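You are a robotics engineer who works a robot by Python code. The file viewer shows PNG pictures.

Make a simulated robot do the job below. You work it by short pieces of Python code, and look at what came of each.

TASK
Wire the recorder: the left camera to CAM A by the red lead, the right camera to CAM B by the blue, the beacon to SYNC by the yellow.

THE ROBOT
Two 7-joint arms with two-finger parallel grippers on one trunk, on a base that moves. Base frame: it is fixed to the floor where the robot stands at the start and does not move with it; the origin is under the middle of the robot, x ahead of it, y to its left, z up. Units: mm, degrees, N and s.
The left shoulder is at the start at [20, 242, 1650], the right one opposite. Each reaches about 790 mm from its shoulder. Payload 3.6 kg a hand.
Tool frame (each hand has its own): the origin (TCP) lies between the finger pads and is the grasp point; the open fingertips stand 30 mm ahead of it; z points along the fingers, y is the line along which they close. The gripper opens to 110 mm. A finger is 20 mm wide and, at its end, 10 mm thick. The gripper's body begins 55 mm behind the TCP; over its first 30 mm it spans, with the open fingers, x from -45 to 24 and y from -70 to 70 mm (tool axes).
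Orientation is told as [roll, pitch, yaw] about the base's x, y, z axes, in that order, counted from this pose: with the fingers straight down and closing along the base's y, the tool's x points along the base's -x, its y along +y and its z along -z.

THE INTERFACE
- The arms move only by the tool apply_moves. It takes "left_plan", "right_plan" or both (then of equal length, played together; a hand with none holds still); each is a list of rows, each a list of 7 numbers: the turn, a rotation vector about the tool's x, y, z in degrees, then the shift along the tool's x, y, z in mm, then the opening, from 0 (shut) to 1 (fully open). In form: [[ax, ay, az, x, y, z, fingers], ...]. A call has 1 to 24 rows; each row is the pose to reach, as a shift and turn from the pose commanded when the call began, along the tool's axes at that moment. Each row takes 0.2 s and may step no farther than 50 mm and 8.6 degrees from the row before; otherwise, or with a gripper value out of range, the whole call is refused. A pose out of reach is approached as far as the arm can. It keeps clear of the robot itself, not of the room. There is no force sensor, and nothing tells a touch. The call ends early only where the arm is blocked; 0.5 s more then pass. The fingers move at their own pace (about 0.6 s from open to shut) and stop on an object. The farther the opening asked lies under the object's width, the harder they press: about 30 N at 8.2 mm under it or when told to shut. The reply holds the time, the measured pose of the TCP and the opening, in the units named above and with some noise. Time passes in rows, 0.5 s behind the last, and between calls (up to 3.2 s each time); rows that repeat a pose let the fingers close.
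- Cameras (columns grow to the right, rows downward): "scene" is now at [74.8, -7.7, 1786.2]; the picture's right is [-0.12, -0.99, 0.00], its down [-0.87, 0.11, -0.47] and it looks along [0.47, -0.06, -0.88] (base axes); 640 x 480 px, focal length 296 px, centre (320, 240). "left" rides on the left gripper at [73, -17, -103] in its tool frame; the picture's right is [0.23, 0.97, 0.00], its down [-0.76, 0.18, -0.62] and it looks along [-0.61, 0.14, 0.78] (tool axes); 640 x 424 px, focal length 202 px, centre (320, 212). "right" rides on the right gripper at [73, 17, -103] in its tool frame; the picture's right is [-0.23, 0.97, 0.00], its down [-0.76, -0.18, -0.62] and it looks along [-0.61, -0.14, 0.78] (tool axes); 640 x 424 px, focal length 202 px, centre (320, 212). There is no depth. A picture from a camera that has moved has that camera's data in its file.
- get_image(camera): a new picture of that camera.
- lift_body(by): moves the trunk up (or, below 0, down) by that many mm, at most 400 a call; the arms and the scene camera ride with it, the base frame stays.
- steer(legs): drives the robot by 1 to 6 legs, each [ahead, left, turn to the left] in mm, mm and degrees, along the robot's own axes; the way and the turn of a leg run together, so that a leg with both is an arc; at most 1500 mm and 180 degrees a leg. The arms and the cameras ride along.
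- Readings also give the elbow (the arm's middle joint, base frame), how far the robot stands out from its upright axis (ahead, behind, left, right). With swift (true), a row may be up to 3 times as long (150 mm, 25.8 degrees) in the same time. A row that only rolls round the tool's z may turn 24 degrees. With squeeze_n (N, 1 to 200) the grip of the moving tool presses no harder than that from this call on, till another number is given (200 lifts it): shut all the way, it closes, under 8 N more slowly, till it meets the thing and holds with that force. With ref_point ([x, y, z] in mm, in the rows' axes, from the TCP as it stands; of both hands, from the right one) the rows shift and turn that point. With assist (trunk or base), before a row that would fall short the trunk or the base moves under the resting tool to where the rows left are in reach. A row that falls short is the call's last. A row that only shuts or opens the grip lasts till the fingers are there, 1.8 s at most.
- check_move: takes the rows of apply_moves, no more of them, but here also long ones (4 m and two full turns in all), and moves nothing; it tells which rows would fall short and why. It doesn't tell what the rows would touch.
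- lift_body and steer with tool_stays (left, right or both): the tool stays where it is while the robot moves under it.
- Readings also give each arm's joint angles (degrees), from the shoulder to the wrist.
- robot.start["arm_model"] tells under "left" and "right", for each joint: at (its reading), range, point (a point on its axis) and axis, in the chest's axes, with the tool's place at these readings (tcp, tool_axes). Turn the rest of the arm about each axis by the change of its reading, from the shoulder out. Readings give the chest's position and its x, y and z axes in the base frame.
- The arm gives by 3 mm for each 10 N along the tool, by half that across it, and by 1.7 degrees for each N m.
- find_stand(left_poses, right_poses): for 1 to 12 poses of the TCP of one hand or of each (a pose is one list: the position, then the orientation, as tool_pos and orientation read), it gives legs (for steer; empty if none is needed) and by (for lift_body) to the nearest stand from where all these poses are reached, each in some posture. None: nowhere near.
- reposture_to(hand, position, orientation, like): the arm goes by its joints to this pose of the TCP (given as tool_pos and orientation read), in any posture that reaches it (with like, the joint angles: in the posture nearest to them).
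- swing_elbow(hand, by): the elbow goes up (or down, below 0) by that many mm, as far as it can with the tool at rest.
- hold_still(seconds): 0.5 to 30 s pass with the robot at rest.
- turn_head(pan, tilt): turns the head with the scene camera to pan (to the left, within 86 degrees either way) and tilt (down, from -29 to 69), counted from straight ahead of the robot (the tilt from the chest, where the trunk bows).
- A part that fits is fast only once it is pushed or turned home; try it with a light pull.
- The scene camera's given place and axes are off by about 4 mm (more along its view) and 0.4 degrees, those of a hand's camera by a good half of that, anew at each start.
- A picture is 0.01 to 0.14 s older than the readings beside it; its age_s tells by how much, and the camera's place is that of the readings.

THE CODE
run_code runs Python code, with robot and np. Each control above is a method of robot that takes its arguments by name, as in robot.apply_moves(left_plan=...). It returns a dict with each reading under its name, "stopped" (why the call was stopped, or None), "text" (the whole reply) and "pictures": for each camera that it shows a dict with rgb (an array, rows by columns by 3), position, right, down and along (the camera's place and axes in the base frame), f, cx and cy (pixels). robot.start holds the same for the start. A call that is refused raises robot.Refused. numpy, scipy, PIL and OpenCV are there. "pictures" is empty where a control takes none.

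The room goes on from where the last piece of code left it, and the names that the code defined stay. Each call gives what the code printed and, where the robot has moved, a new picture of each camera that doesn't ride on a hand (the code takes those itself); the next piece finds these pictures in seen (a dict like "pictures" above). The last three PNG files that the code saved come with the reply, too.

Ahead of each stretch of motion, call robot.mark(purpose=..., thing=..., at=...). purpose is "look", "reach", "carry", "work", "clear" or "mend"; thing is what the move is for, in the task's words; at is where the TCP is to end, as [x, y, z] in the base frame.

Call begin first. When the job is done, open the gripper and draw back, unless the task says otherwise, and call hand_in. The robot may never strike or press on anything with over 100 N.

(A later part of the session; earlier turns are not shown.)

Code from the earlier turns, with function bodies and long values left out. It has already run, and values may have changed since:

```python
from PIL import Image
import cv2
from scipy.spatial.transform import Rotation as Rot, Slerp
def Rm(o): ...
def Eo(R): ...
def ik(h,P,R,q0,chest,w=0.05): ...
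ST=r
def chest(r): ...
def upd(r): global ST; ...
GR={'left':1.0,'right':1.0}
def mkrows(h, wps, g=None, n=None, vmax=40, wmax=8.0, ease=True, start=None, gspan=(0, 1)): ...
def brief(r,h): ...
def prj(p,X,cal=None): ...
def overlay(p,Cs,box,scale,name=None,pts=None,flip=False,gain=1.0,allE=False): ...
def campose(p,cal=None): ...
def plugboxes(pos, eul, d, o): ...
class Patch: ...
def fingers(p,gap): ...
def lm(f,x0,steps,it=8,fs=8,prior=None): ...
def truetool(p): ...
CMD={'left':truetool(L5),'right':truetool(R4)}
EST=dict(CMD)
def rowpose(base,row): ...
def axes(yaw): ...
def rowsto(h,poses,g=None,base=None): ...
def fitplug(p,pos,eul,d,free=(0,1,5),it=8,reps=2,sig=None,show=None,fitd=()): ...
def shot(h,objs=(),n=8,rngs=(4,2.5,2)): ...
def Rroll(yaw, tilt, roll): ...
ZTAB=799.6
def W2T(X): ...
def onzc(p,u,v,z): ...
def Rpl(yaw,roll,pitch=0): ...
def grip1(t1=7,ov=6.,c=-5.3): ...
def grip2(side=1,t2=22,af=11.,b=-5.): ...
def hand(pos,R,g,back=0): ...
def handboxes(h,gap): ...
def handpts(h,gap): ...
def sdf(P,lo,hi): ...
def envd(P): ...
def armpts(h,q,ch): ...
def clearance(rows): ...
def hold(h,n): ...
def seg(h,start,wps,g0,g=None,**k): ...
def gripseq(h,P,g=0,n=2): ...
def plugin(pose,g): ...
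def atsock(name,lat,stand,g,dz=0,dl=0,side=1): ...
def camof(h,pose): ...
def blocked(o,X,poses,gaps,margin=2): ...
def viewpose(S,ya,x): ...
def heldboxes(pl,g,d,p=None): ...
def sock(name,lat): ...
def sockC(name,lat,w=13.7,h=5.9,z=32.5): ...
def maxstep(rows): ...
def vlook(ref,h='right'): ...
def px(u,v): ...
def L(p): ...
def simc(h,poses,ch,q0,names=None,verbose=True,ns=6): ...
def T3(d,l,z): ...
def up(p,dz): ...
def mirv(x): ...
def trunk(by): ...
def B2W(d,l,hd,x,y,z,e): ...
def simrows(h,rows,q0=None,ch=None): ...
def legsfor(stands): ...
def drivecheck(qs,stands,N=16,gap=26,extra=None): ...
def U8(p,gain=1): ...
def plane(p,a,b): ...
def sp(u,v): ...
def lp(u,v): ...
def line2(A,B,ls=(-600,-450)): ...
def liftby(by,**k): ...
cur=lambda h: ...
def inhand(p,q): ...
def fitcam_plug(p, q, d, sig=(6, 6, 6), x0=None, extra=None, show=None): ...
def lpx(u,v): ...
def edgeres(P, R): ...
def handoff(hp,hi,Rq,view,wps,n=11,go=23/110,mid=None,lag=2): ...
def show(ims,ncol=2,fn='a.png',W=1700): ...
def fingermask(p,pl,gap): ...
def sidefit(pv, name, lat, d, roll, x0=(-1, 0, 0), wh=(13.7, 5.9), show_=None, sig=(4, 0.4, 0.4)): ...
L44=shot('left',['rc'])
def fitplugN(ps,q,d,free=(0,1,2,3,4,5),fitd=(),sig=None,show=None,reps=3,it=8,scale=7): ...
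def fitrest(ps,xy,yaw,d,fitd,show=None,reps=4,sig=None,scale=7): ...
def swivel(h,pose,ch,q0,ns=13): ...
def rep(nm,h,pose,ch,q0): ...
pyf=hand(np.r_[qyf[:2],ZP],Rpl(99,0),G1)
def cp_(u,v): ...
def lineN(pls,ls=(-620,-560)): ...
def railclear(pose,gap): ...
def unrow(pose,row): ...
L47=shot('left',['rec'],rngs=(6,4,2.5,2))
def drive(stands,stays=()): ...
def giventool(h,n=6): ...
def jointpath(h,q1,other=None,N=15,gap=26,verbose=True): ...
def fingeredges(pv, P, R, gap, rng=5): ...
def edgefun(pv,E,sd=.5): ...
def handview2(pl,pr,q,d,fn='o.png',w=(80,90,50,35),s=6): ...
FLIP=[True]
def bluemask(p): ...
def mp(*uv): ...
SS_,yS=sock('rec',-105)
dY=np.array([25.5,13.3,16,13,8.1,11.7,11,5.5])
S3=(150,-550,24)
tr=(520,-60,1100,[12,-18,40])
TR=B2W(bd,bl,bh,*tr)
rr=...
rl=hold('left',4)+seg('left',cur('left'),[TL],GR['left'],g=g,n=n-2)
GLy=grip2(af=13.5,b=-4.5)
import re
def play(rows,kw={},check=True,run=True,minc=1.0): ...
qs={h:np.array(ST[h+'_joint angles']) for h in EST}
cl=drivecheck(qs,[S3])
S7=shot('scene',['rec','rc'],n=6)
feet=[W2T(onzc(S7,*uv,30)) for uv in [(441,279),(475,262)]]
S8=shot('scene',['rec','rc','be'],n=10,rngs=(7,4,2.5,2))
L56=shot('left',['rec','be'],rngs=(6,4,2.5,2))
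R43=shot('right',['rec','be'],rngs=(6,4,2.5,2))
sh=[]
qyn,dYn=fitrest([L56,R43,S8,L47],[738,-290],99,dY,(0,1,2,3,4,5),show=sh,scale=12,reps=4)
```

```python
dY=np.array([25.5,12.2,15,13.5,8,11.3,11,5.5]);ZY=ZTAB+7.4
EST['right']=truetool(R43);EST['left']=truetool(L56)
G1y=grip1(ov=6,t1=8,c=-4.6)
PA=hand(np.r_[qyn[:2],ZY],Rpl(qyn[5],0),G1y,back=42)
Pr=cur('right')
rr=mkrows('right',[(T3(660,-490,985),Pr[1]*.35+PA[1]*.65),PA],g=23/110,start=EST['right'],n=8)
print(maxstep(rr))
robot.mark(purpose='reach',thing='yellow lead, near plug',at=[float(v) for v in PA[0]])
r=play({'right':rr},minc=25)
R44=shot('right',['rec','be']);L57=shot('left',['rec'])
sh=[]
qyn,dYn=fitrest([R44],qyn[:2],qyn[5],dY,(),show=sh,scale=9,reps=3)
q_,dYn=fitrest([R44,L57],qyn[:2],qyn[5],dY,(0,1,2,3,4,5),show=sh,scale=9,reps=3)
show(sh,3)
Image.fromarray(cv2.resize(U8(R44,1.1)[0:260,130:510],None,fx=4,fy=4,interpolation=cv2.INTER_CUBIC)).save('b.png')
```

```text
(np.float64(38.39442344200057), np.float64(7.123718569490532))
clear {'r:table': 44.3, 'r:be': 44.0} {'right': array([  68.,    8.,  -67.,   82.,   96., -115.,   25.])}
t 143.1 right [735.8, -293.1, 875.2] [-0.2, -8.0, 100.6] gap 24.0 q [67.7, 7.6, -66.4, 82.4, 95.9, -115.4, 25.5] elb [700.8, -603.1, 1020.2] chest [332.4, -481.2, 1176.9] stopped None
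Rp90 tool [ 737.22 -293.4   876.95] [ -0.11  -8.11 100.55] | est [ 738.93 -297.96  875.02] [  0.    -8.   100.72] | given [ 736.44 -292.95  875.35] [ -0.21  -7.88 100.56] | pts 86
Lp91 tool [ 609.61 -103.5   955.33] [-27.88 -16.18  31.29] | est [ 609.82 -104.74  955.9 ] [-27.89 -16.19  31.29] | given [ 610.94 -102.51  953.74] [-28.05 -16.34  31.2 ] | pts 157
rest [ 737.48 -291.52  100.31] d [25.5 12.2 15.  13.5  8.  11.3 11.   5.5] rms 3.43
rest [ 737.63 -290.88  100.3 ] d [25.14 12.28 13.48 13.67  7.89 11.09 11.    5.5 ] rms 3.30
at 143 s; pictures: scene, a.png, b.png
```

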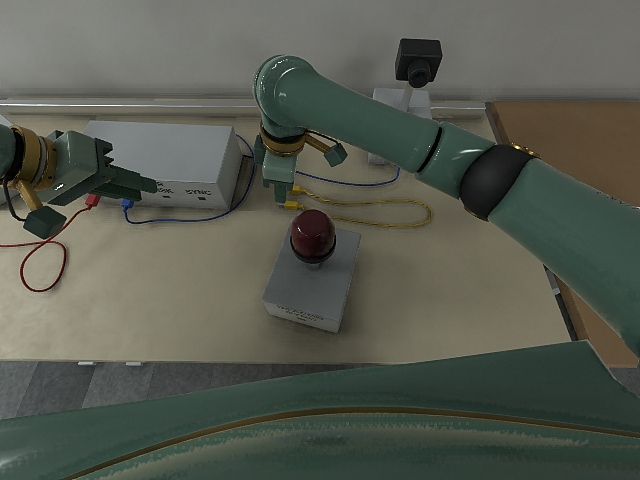

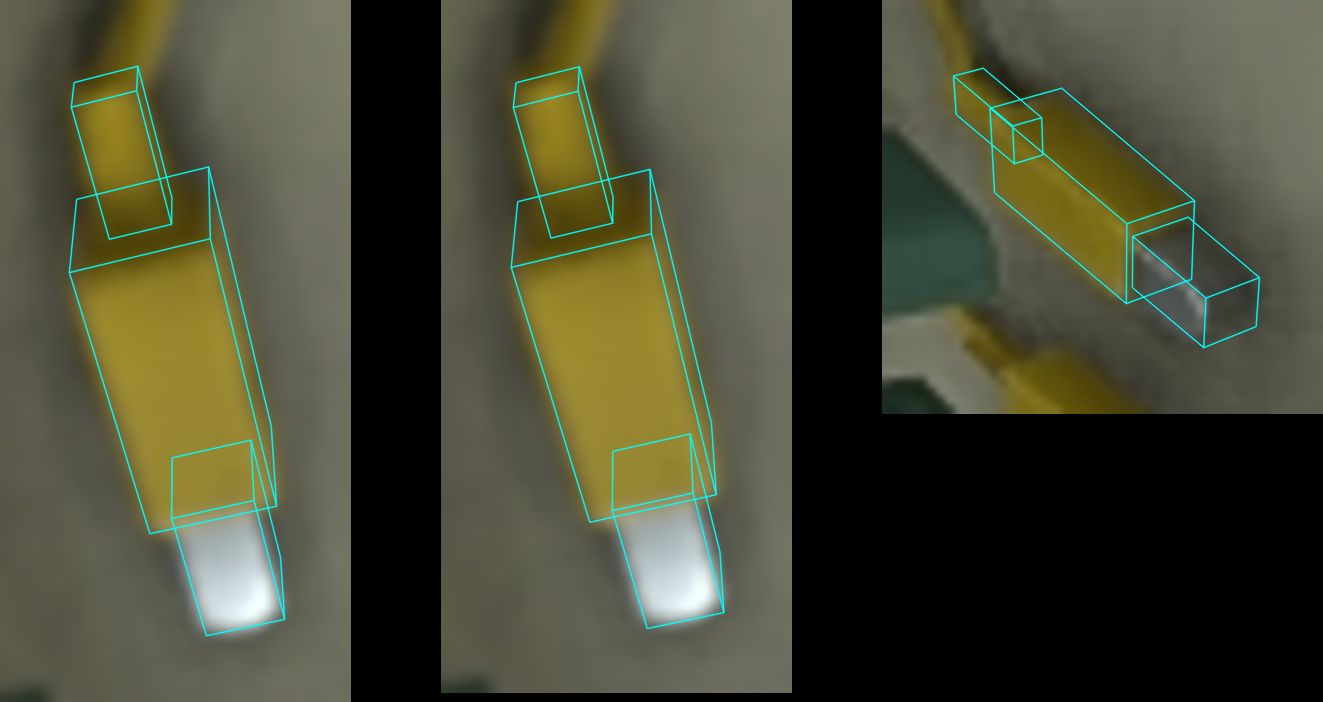

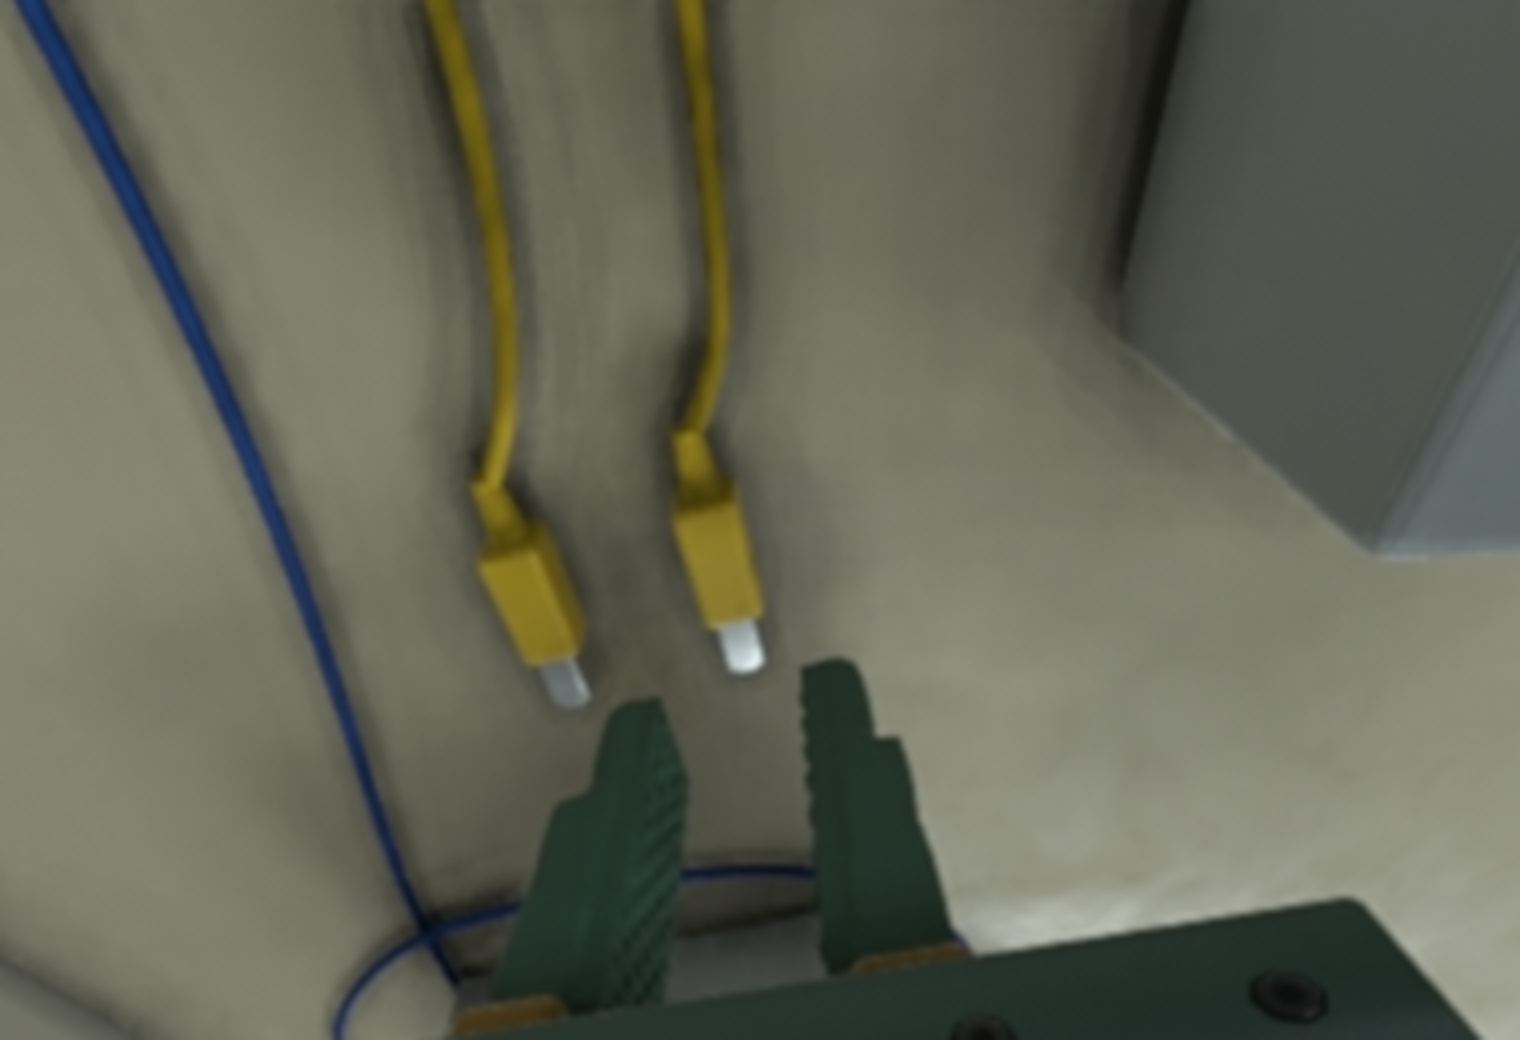

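```python
Pt,Rt=truetool(R44);EST['right']=(Pt+[0,0,-.7],Rt)
Pp=hand(np.r_[qyn[:2],ZY],Rpl(qyn[5],0),G1y)
robot.mark(purpose='reach',thing='yellow lead, near plug',at=[float(v) for v in Pp[0]])
r=play({'right':gripseq('right',Pp,n=3)})
R45=shot('right',['rec','be']);L58=shot('left',['rec'])
sh=[]
q7,_=fitplug(R45,np.r_[qyn[:2],ZY],[0,0,qyn[5]],dY,free=(0,1,3,4,5),show=sh,sig=np.array([2,2,3,3,3.]))
gP=inhand(R45,q7);print(gP[0],Eo(gP[1]),G1y[0])
sh.append(overlay(L58,plugboxes(q7[:3],q7[3:],dY,campose(L58)[0])+fingers(R45,ST['right_finger_gap']),(190,35,265,115),10,gain=1.4))
show(sh,2)
```

```text
clear {'r:table': 2.7, 'r:be': 16.5, 'r:arm': 56.1} {'right': array([  64.,    7.,  -67.,   78.,   89., -109.,   19.])}
t 144.6 right [737.5, -291.9, 834.4] [0.1, -7.9, 100.5] gap 12.0 q [63.7, 6.6, -66.7, 77.7, 89.2, -109.5, 18.9] elb [690.1, -603.5, 1003.9] chest [332.4, -481.2, 1176.9] stopped None
Rp92 tool [ 738.09 -292.01  834.32] [ -0.11  -8.03 100.51] | est [ 737.62 -292.28  833.43] [ -0.    -8.   100.31] | given [ 739.06 -293.47  833.93] [  0.11  -7.87 100.58] | pts 91
Lp93 tool [ 609.69 -103.48  955.26] [-27.85 -16.17  31.29] | est [ 609.82 -104.74  955.9 ] [-27.89 -16.19  31.29] | given [ 610.94 -102.4   953.74] [-28.05 -16.34  31.2 ] | pts 155
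plug [ 737.87 -290.59  807.      2.96   -0.69   98.65] sd [0.09 0.12 0.67 0.56 0.23] rms 4.31 
[-1.1  1.4 27.3] [-3.08 -7.23  2.24] [-0.77  0.   26.43]
at 145 s; pictures: scene, a.png
```

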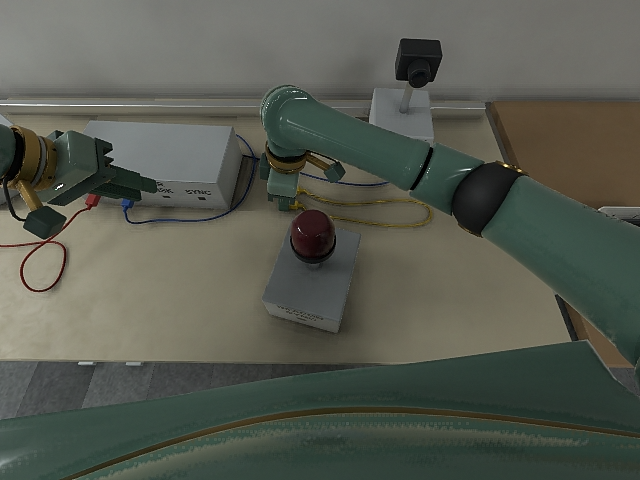

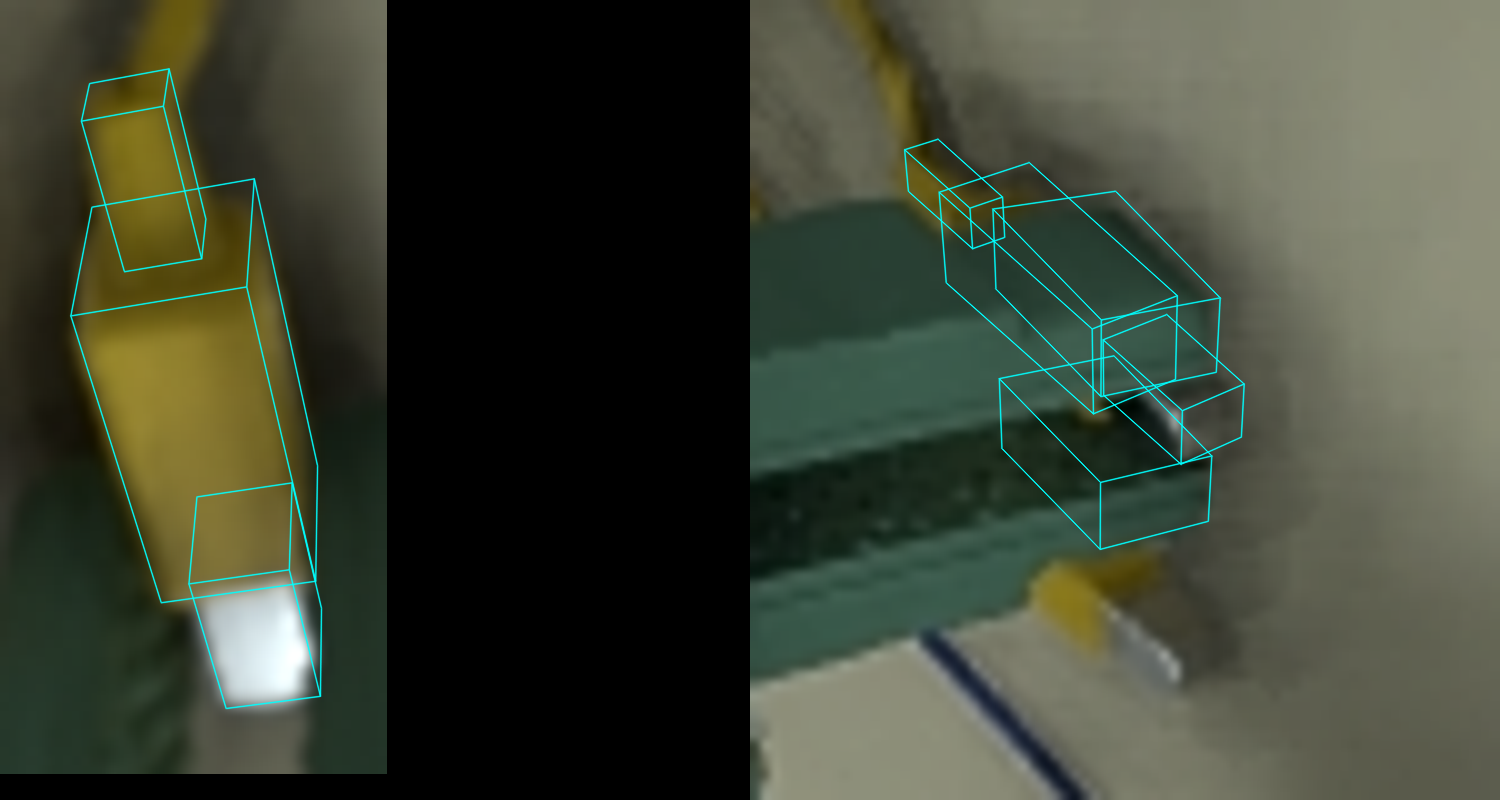

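```python
gP=(np.array([-1.0,0,27.1]),G1y[1])
EST['right']=truetool(R45);EST['left']=truetool(L58)
HO=T3(680,-470,905);RH=Rpl(12,45)
hr=hand(HO,RH,gP);hl=hand(HO,RH,GLy,back=30);hl2=hand(HO,RH,GLy,back=90)
Pr=cur('right');Pl=cur('left');n=14
rr=mkrows('right',[(Pr[0]+[2,0,35],Pr[1]*.92+hr[1]*.08),hr],start=EST['right'],n=n)
rl=hold('left',3)+seg('left',Pl,[(hl2[0]+[0,0,0],hl2[1]*.8+Pl[1]*.2),hl],GR['left'],n=n-3)
print(maxstep(rl),maxstep(rr))
c=clearance({'left':rl,'right':rr});assert c['hands']>8 and c['r:be']>20 and c['l:be']>25 and c['l:arm']>40 and c['r:arm']>40
robot.mark(purpose='carry',thing='yellow lead plug to the hand-over, for SYNC',at=[float(v) for v in hr[0]])
r=play({'left':rl,'right':rr})
L59=shot('left',['rec','rc'],rngs=(5,3,2));R46=shot('right',['rec'],rngs=(4,2.5,2))
P_,e_=plugin(truetool(R46),gP);qh=np.r_[P_,e_];print(qh)
Image.fromarray(np.hstack([cv2.resize(U8(L59,1.2),None,fx=1.5,fy=1.5,interpolation=cv2.INTER_CUBIC),cv2.resize(U8(R46),None,fx=1.5,fy=1.5,interpolation=cv2.INTER_CUBIC)])).save('a.png')
FLIP[0]=False
def handview2(pl,pr,q,d,fn='o.png',s=7):
    ims=[]
    for P,(a,b) in ((pl,(50,50) if not FLIP[0] else (80,50)),(pr,(50,80) if not FLIP[0] else (50,50))):
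        c=prj(P,q[:3]).astype(int);P['crop']=(c[0]-a,c[1]-85,s)
        ims.append(overlay(P,plugboxes(q[:3],q[3:],d,campose(P)[0])+fingers(pl,ST['left_finger_gap'])+fingers(pr,ST['right_finger_gap']),(c[0]-a,c[1]-85,c[0]+b,c[1]+35),s,gain=1.5))
    Image.fromarray(np.hstack(ims)).save(fn)
handview2(L59,R46,qh,dY)
```

```text
(np.float64(23.029409284604306), np.float64(2.4677628878231217)) (np.float64(21.20877558699861), np.float64(8.021586454477726))
clear {'l:rec': 47.5, 'r:table': 19.7, 'r:be': 25.0, 'hands': 12.6} {'left': array([ 61.,  38., -62., 108.,  90., -61.,  72.]), 'right': array([ 52.,  23., -48.,  99.,  83., -79.,  88.])}
clear {'l:rec': 47.5, 'r:table': 19.7, 'r:be': 25.0, 'hands': 12.6} {'left': array([ 61.,  38., -62., 108.,  90., -61.,  72.]), 'right': array([ 52.,  23., -48.,  99.,  83., -79.,  88.])}
t 148.0 left [722.3, -267.2, 940.2] [-47.1, -15.6, 27.7] gap 26.2 q [61.1, 38.8, -62.1, 108.8, 90.3, -61.3, 71.9] elb [384.2, -9.0, 1023.8] chest [332.9, -480.6, 1175.6] stopped None
t 148.0 right [777.0, -313.5, 922.6] [45.2, -5.5, 6.4] gap 11.9 q [51.7, 23.3, -46.7, 99.9, 83.7, -80.1, 88.2] elb [683.8, -710.4, 969.1] chest [332.9, -480.6, 1175.6] stopped None
Lp94 tool [ 723.7  -268.39  938.74] [-47.03 -15.54  27.34] | est [ 723.01 -267.07  938.64] [-47.16 -15.36  27.94] | given [ 724.92 -265.07  939.24] [-47.15 -15.59  27.73] | pts 122
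Rp95 tool [ 778.4  -313.22  921.83] [45.04 -5.53  6.37] | est [ 776.82 -309.61  924.16] [45.28 -5.65  6.32] | given [ 777.43 -313.45  922.63] [45.22 -5.47  6.47] | pts 228
[ 775.35 -294.35  902.59   44.77    0.14   12.02]
at 148 s; pictures: scene, a.png, o.png
```

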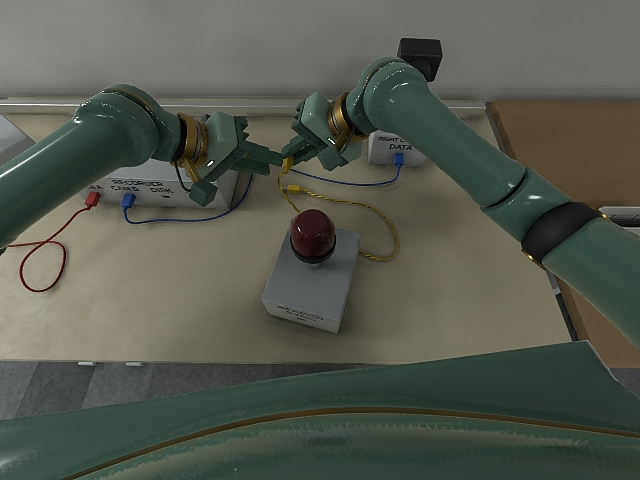

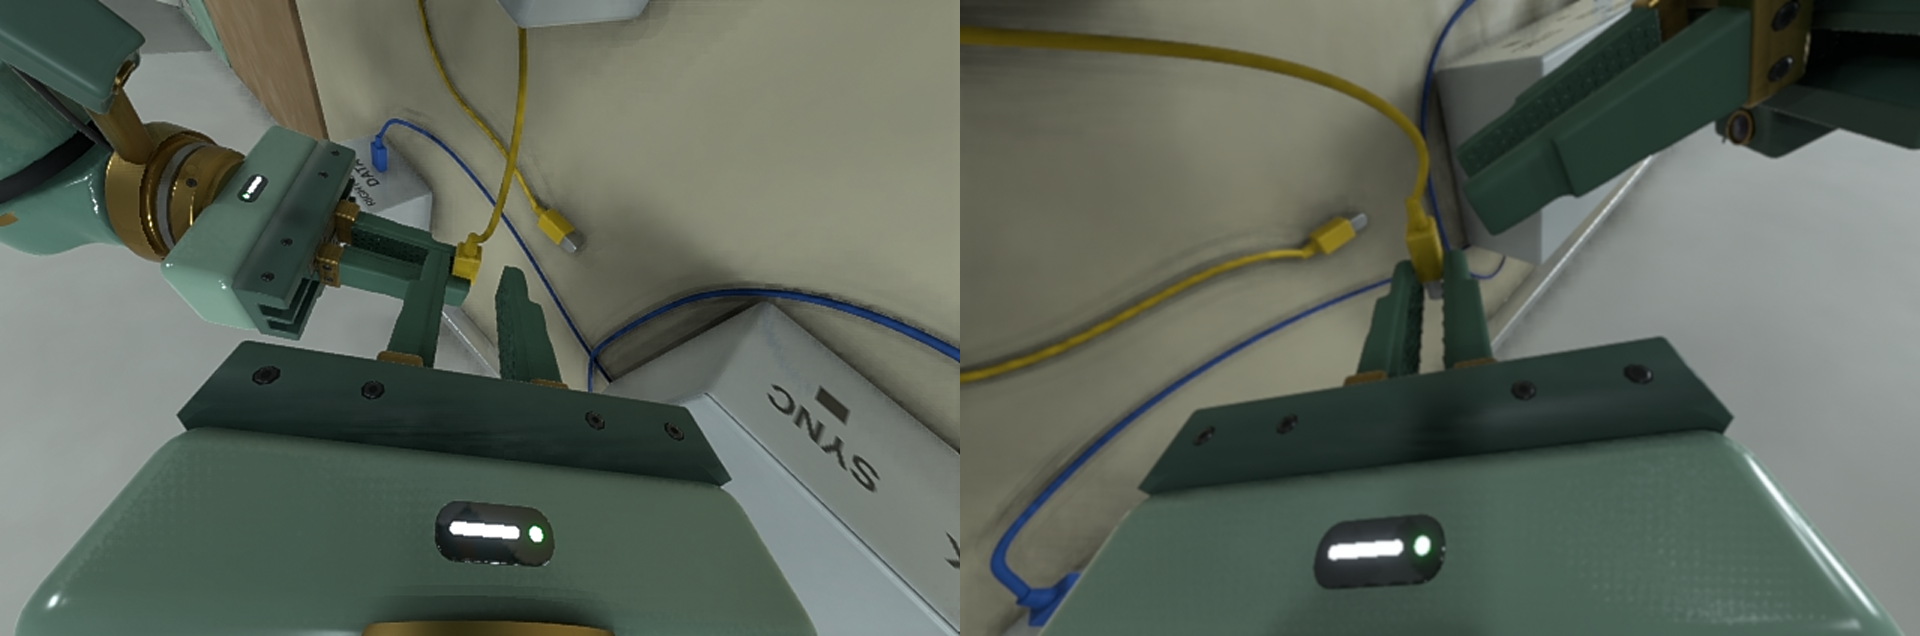

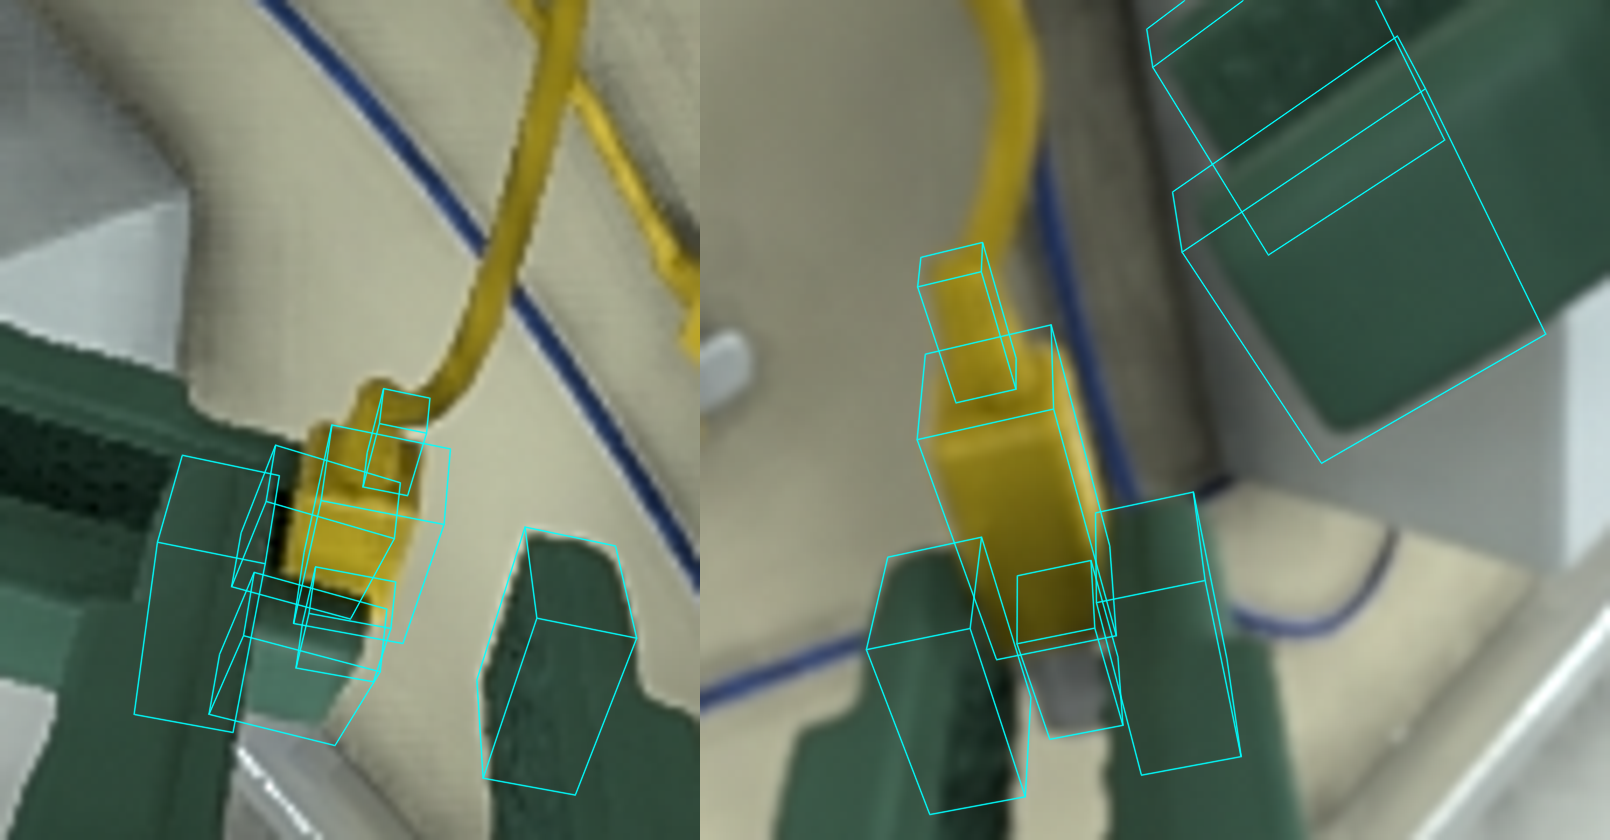

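```python
def inhandfit(p,g,d,sig=(1.5,.4,1.5,.5,1.5,.5)):
    Pt,Rt=truetool(p);Rp0=Rt@g[1].T;Pp0=Pt-Rp0@g[0];x=np.zeros(6)
    def pose(x): return Pp0+Rp0@x[:3],Rp0@Rot.from_rotvec(x[3:],degrees=True).as_matrix()
    def B(x): P,R=pose(x);return plugboxes(P,Rot.from_matrix(R).as_euler('xyz',degrees=True),d,campose(p)[0])
    for rep in range(3):
        pt=Patch(p,B(x),SS=3,margin=3,extra=fingermask(p,None,0))
        x,rr,sd=lm(lambda x:pt.res(B(x)),x,[.05]*3+[.2]*3,it=10,fs=5,prior=lambda x:x/np.array(sig)*2)
    print('in hand',x,'rms %.2f'%rr.std());P,R=pose(x);return R.T@(Pt-P),R.T@Rt
dY=np.array([25.3,12.2,14.5,13.6,8,11.3,11,5.5])
gP2=inhandfit(R46,gP,dY);P_,e_=plugin(truetool(R46),gP2);qh=np.r_[P_,e_];print(qh)
def mpp(P,off,*uv): x0,y0,s=P['crop'];return np.array([[x0+(u-off)/s,y0+v/s] for u,v in uv])
Pt,Rt=truetool(L59);s=np.sign((campose(R46)[0]-Pt)@Rt[:,1]);y=s*(ST['left_finger_gap']/2+10)
E=[(np.array([-7,y,30.]),np.array([7,y,30.]),mpp(R46,700,(1225,268),(1270,337),(1318,412))),(np.array([-10,y,6.]),np.array([-10,y,26.]),mpp(R46,700,(1370,425),(1450,379),(1540,327)))]
ef=edgefun(R46,E,sd=.3);print(ef(Pt,Rt))
o,Rc=campose(L59);dist_=(qh[:3]-o)@Rc[:,2]
x=fitcam_plug(L59,qh,dY,x0=-(Rc[:,0]*(-22/7)+Rc[:,1]*(-8/7))*dist_/202,extra=ef);print(ef(*truetool(L59)),truetool(L59)[0])
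handview2(L59,R46,qh,dY)
```

```text
in hand [ 1.    0.23 -1.42  0.11  0.04 -0.4 ] rms 5.36
[ 776.09 -293.    901.74   44.88    0.46   11.76]
[18.99  6.45]
hand shift [ 0.39  4.46 -1.86] sd [0.11 0.1  0.11] rms 4.73
[ 0.3 -1.1] [ 724.08 -263.93  936.88]
at 148 s; pictures: o.png
```

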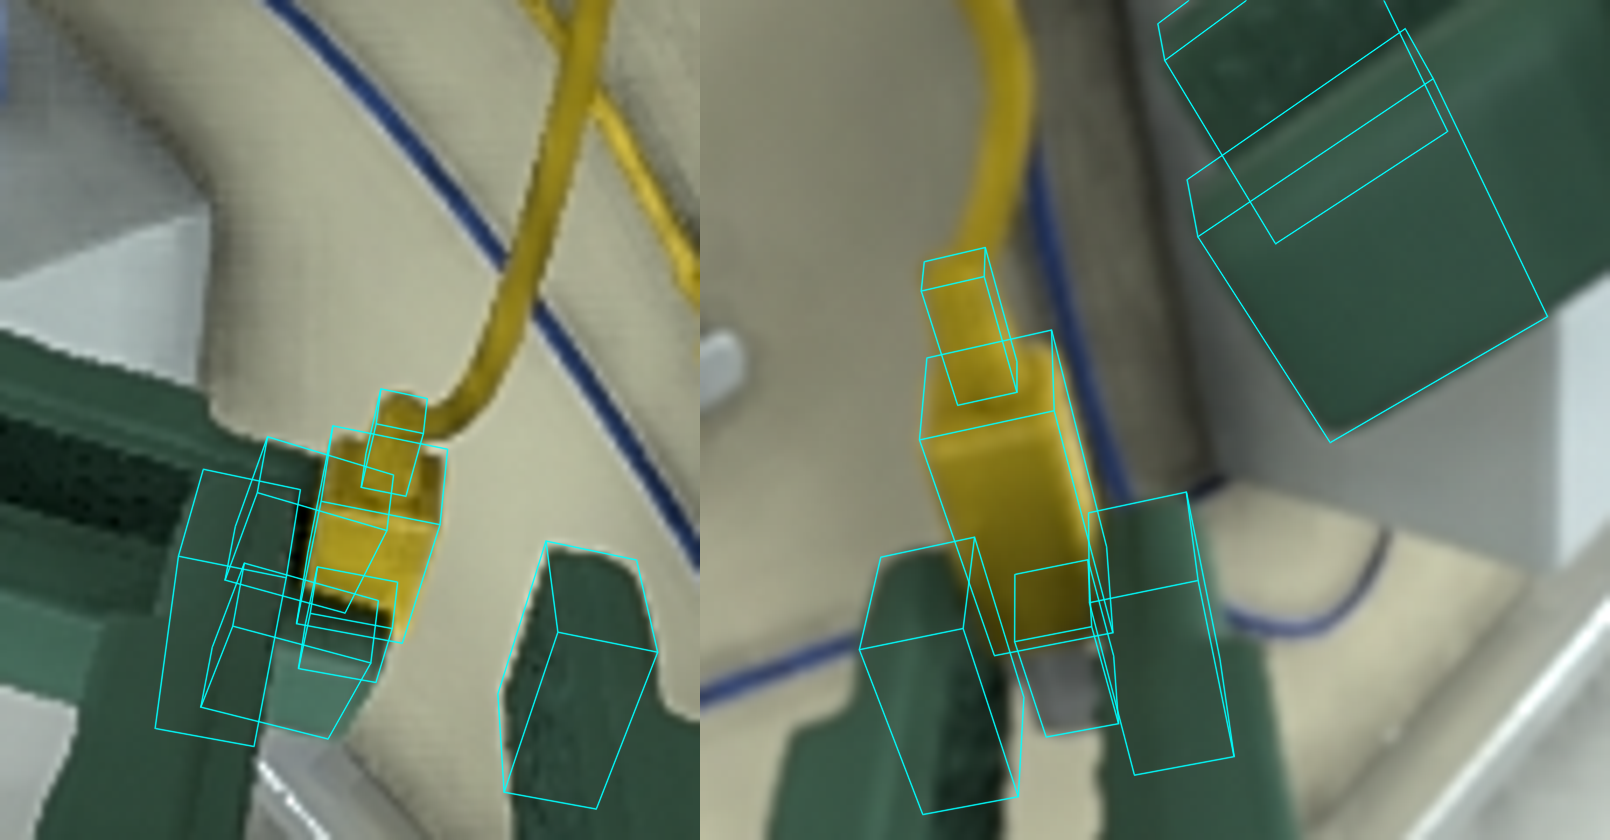

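```python
EST['left']=truetool(L59);EST['right']=truetool(R46)
Rq=Rpl(qh[5],qh[3],qh[4]);GLy=grip2(af=12.8,b=-4.5)
PG=hand(qh[:3],Rq,GLy)
print(EST['left'][1].T@(PG[0]-EST['left'][0]))
robot.mark(purpose='reach',thing='yellow lead plug (taken over from the right hand)',at=[float(v) for v in PG[0]])
r=play({'left':gripseq('left',PG,n=3)},minc=0.3)
L60=shot('left');R47=shot('right')
handview2(L60,R47,qh,dY)
def viewsearch2(hv,hi,insposes,S,ya,lo,hi_,N=3000,seed=0,ref=None,ch=None,q0=None,mind=.2,top=14,mc=22):
    rng=np.random.default_rng(seed);out=[];a,l=axes(ya);hp=handpts(hv,24)[::3];ch=chest(ST) if ch is None else ch
    IP=[(np.array(p[0]),Rm(p[1])) for p in insposes];q0=np.array(ST[hv+'_joint angles']) if q0 is None else q0
    for k in range(N):
        x=rng.uniform(lo,hi_);pose=(S+a*x[0]+l*x[1]+[0,0,x[2]],Rroll(ya+x[3],x[4],x[5]));o,Rc=camof(hv,pose)
        d=(S-o)@Rc;uv=202.4*d[:2]/d[2]
        if d[2]<30 or abs(uv[0])>285 or abs(uv[1])>170: continue
        v=(S-o)/np.linalg.norm(S-o)
        if v@a<mind: continue
        d2=(S+[0,0,1]-o)@Rc;res=np.linalg.norm(202.4*d2[:2]/d2[2]-uv)
        if res<.55: continue
        if min(blocked(o,X,{hv:pose,hi:IP[0]},{hv:24,hi:16}) for X in (S-a*1,S-a*12,S-a*22))<3: continue
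        P=hp@pose[1].T+pose[0];c=min(envd(P).values())
        for ip in IP: Q=(P-ip[0])@ip[1];c=min(c,min(sdf(Q,lo_,h_).min() for lo_,h_ in handboxes(hi,24)))
        if c<mc: continue
        out.append([res+.5*(v@a)-(.0 if ref is None else .001*np.linalg.norm(pose[0]-ref[0])+.002*np.degrees(Rot.from_matrix(ref[1].T@pose[1]).magnitude())),res,c,x,uv,pose,v@a])
    out.sort(key=lambda t:-t[0]);k=0
    for t in out[:80]:
        q,e,el=ik(hv,t[5][0],t[5][1],q0,ch);cl=min(envd(armpts(hv,q,ch)).values())-48
        if e<1 and cl>35:
            print('px/mm %.2f clear %.0f arm %.0f va %.2f'%(t[1],t[2],cl,t[6]),np.round(t[3]),np.round(t[4]),'q',np.round(q));k+=1
            if k>=top: break
    return out
gY=(GLy[0]+[-1,0,0],GLy[1])
out=viewsearch2('right','left',[atsock('rec',-105,28,gY),atsock('rec',-105,0,gY)],SS_,yS,[-50,-230,35,-40,-25,-45],[40,-110,110,60,30,15],N=5000,ref=(pyf[0]+[0,0,60],Rm([0,-8,60])))
```

```text
[ 0.73 -2.95 34.76]
clear {'l:rec': 35.9, 'l:be': 54.2, 'hands': 1.9} {'left': array([ 60.,  33., -64., 103.,  87., -60.,  71.])}
t 149.5 left [740.9, -289.2, 916.8] [-47.4, -14.8, 28.3] gap 14.0 q [60.0, 33.3, -63.6, 103.9, 86.3, -59.9, 72.1] elb [402.4, -27.0, 1007.9] chest [333.0, -480.6, 1175.6] stopped None
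Lp96 tool [ 741.19 -285.97  915.94] [-47.31 -14.87  28.01] | est [ 741.19 -285.97  915.94] [-47.15 -14.89  27.71] | given [ 743.47 -289.47  917.26] [-47.41 -14.86  28.21] | pts 0
Rp97 tool [ 778.4  -313.22  921.83] [45.16 -5.46  6.49] | est [ 778.4  -313.22  921.83] [45.04 -5.53  6.37] | given [ 777.44 -312.91  922.47] [45.24 -5.42  6.57] | pts 0
px/mm 1.80 clear 24 arm 55 va 0.37 [ -26. -181.   43.  -10.   -6.    3.] [284. -98.] q [  79.   10.  -82.   85.  114. -116.  133.]
px/mm 1.78 clear 36 arm 63 va 0.25 [  25. -161.   41.   -1.    2.    2.] [ 267. -136.] q [  75.    4.  -74.   74.  102. -121.  118.]
px/mm 1.66 clear 26 arm 55 va 0.26 [  33. -170.   40.   12.    8.    4.] [277. -88.] q [  72.    6.  -73.   80.   94. -121.  106.]
px/mm 1.70 clear 29 arm 82 va 0.21 [   2. -183.   36.  -16.  -11.  -10.] [ 221. -162.] q [  69.   15.  -68.   86.  105. -108.  124.]
px/mm 1.47 clear 28 arm 59 va 0.21 [  36. -149.   46.    8.    1.    4.] [ 243. -106.] q [  75.   -1.  -72.   66.  101. -124.  107.]
px/mm 1.44 clear 23 arm 40 va 0.38 [  -1. -147.   40.  -13.    4.   -4.] [ 209. -140.] q [  72.    6.  -74.   83.   96. -116.  133.]
px/mm 1.42 clear 26 arm 56 va 0.29 [   8. -165.   39.   23.   -8.   11.] [241.  16.] q [  79.   -2.  -81.   66.  115. -130.  102.]
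px/mm 1.39 clear 24 arm 46 va 0.33 [  18. -167.   53.    2.   10.   -2.] [ 236. -130.] q [  73.    8.  -74.   87.   94. -119.  120.]
px/mm 1.42 clear 26 arm 59 va 0.27 [  20. -144.   46.   -9.    1.   -1.] [ 208. -157.] q [  75.    2.  -73.   74.  101. -118.  125.]
px/mm 1.34 clear 32 arm 44 va 0.34 [  15. -149.   38.   -1.    7.   -9.] [ 193. -126.] q [  67.    7.  -68.   86.   87. -113.  117.]
px/mm 1.35 clear 25 arm 79 va 0.26 [ -16. -175.   37.    5.  -15.   -4.] [223. -34.] q [  74.    8.  -75.   76.  119. -118.  110.]
px/mm 1.22 clear 28 arm 44 va 0.25 [  37. -161.   48.   33.    7.   13.] [227.  -4.] q [  74.    2.  -75.   77.   93. -127.   90.]
px/mm 1.30 clear 26 arm 85 va 0.23 [  -1. -189.   54.    7.   -9.   -1.] [236. -55.] q [  78.   10.  -77.   79.  118. -120.  111.]
px/mm 1.21 clear 23 arm 52 va 0.29 [  22. -157.   42.   19.    6.    2.] [208. -49.] q [  72.    5.  -72.   80.   95. -120.   99.]
at 150 s; pictures: scene, o.png
```

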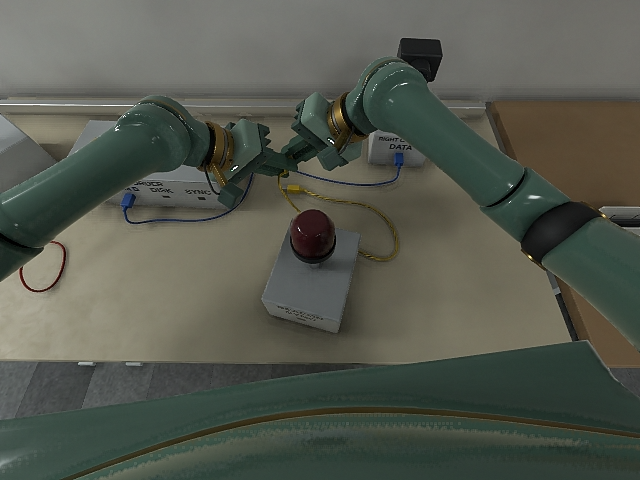

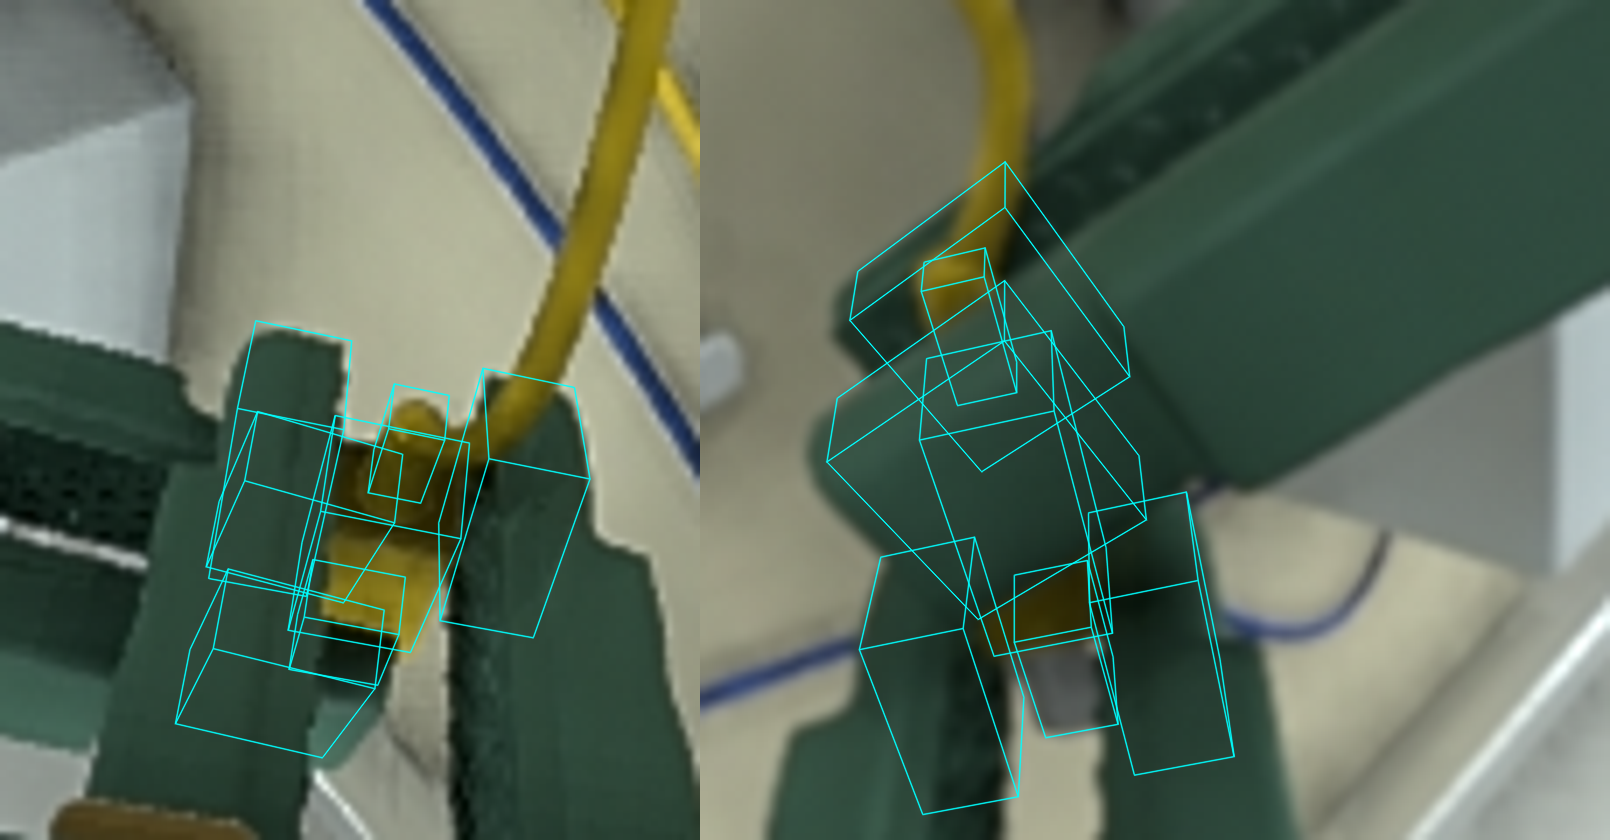

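```python
dY=np.array([25.3,12.1,14.1,13.6,8,11.3,11,5.5]);WH=(13.,9.5)
gY=(np.array([-33.5,18.2,0]),GLy[1])
EST['left']=(np.array([742.3,-288.5,916.5]),truetool(L60)[1])
a_,l_=axes(yS)
P28=atsock('rec',-105,29,gY,dz=0.5)
VP=viewpose(SS_,yS,[12,-165,44,0,-1,-3])
o,Rc=camof('right',(VP[0],Rm(VP[1])));d_=(SS_-o)@Rc;print(202.4*d_[:2]/d_[2],d_[2])
Pl=cur('left');P60=atsock('rec',-105,55,gY,dz=28,dl=-14);P60=(P60[0],P60[1]*.75+Pl[1]*.25)
Pm=(T3(600,-395,912),P60[1]*.4+Pl[1]*.6)
Pp=cur('right');P1=(Pp[0]-EST['right'][1][:,2]*36+Rq[:,0]*6,Pp[1]);go=24/110
n=12
rp=rowsto('right',[Pp],g=go)+seg('right',Pp,[P1],go,n=2,ease=False);rp+=[rp[-1]]*3+seg('right',P1,[VP],go,n=n-3)
ri=hold('left',3)+seg('left',Pl,[Pm,P60,P28],0,n=n)
rows={'left':ri,'right':rp}
print([maxstep(v) for v in rows.values()]);play(rows,run=False)
tipmin=1e9
for row in ri:
    P,e=plugin(rowpose(EST['left'],row),gY);X=np.vstack(plugboxes(P,e,dY,P));tipmin=min(tipmin,envd(X)['rec'])
print('plug to recorder',tipmin)
```

```text
[ 225.44 -109.02] 137.40781642223186
[(np.float64(24.950677558937187), np.float64(4.490908968394913)), (np.float64(17.829506644711863), np.float64(5.727785444860944))]
clear {'l:table': 25.4, 'l:rec': 33.5, 'l:be': 51.3, 'r:table': 51.0, 'r:be': 24.6, 'hands': 4.4} {'left': array([ 63.,  49., -77., 122.,  72., -94.,  90.]), 'right': array([  73.,    7.,  -72.,   80.,  103., -118.,  117.])}
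15 every row is in reach
plug to recorder 16.899999999998812
at 150 s; pictures: scene
```

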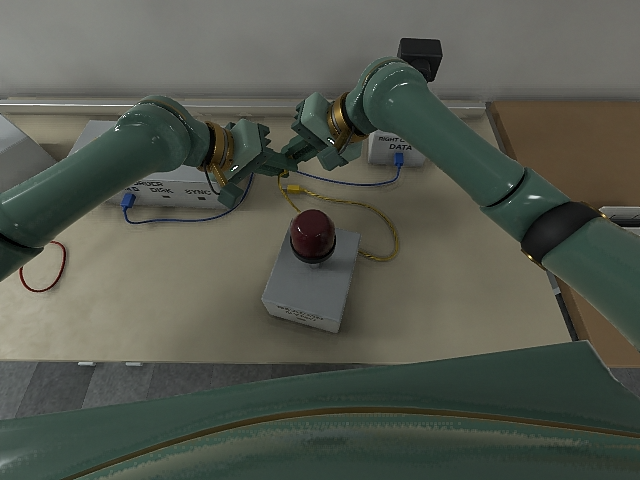

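```python
robot.mark(purpose='carry',thing='yellow lead plug to SYNC',at=[float(v) for v in P28[0]])
r=play(rows)
L61=shot('left',['rec']);R48=shot('right',['rec'])
Image.fromarray(np.hstack([cv2.resize(U8(L61,1.2),None,fx=1.5,fy=1.5,interpolation=cv2.INTER_CUBIC),cv2.resize(U8(R48),None,fx=1.5,fy=1.5,interpolation=cv2.INTER_CUBIC)])).save('a.png')
def both(pl,pv,g,name,lat,d,wh=(13.7,5.9),fn='o.png',s=9):
    ims=[]
    for P in (pl,pv):
        c=(prj(P,sock(name,lat)[0])*.6+.4*prj(P,plugin(truetool(pl),g)[0])).astype(int);bb=(c[0]-45,c[1]-45,c[0]+45,c[1]+30)
        ims.append(np.vstack([overlay(P,[],bb,s,gain=1.5),overlay(P,heldboxes(pl,g,d,P)+[sockC(name,lat,*wh)],bb,s,gain=1.5)]))
    show(ims,2,fn)
both(L61,R48,gY,'rec',-105,dY,WH)
```

```text
clear {'l:table': 25.4, 'l:rec': 33.5, 'l:be': 51.3, 'r:table': 51.0, 'r:be': 24.6, 'hands': 4.4} {'left': array([ 63.,  49., -77., 122.,  72., -94.,  90.]), 'right': array([  73.,    7.,  -72.,   80.,  103., -118.,  117.])}
t 153.1 left [622.5, -152.8, 859.0] [-0.1, -22.1, 12.9] gap 14.0 q [63.2, 50.2, -76.6, 123.1, 72.1, -94.3, 90.4] elb [337.0, 21.4, 1049.8] chest [333.0, -480.4, 1175.6] stopped None
t 153.1 right [733.2, -298.3, 882.6] [3.2, 1.2, 12.8] gap 24.0 q [73.8, 7.4, -73.0, 80.2, 103.7, -116.8, 116.7] elb [714.6, -595.4, 1050.9] chest [333.0, -480.4, 1175.6] stopped None
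Lp98 tool [ 624.38 -153.34  857.7 ] [ -0.05 -22.17  13.09] | est [ 626.14 -154.47  856.59] [  0.  -22.   12.7] | given [ 623.75 -153.39  858.15] [ -0.01 -22.27  12.99] | pts 138
Rp99 tool [ 738.14 -298.38  880.34] [ 2.92  1.25 12.84] | est [ 735.11 -299.05  881.89] [ 3.    1.   12.76] | given [ 736.06 -298.4   882.57] [ 3.14  1.32 12.73] | pts 169
at 153 s; pictures: scene, a.png, o.png
```

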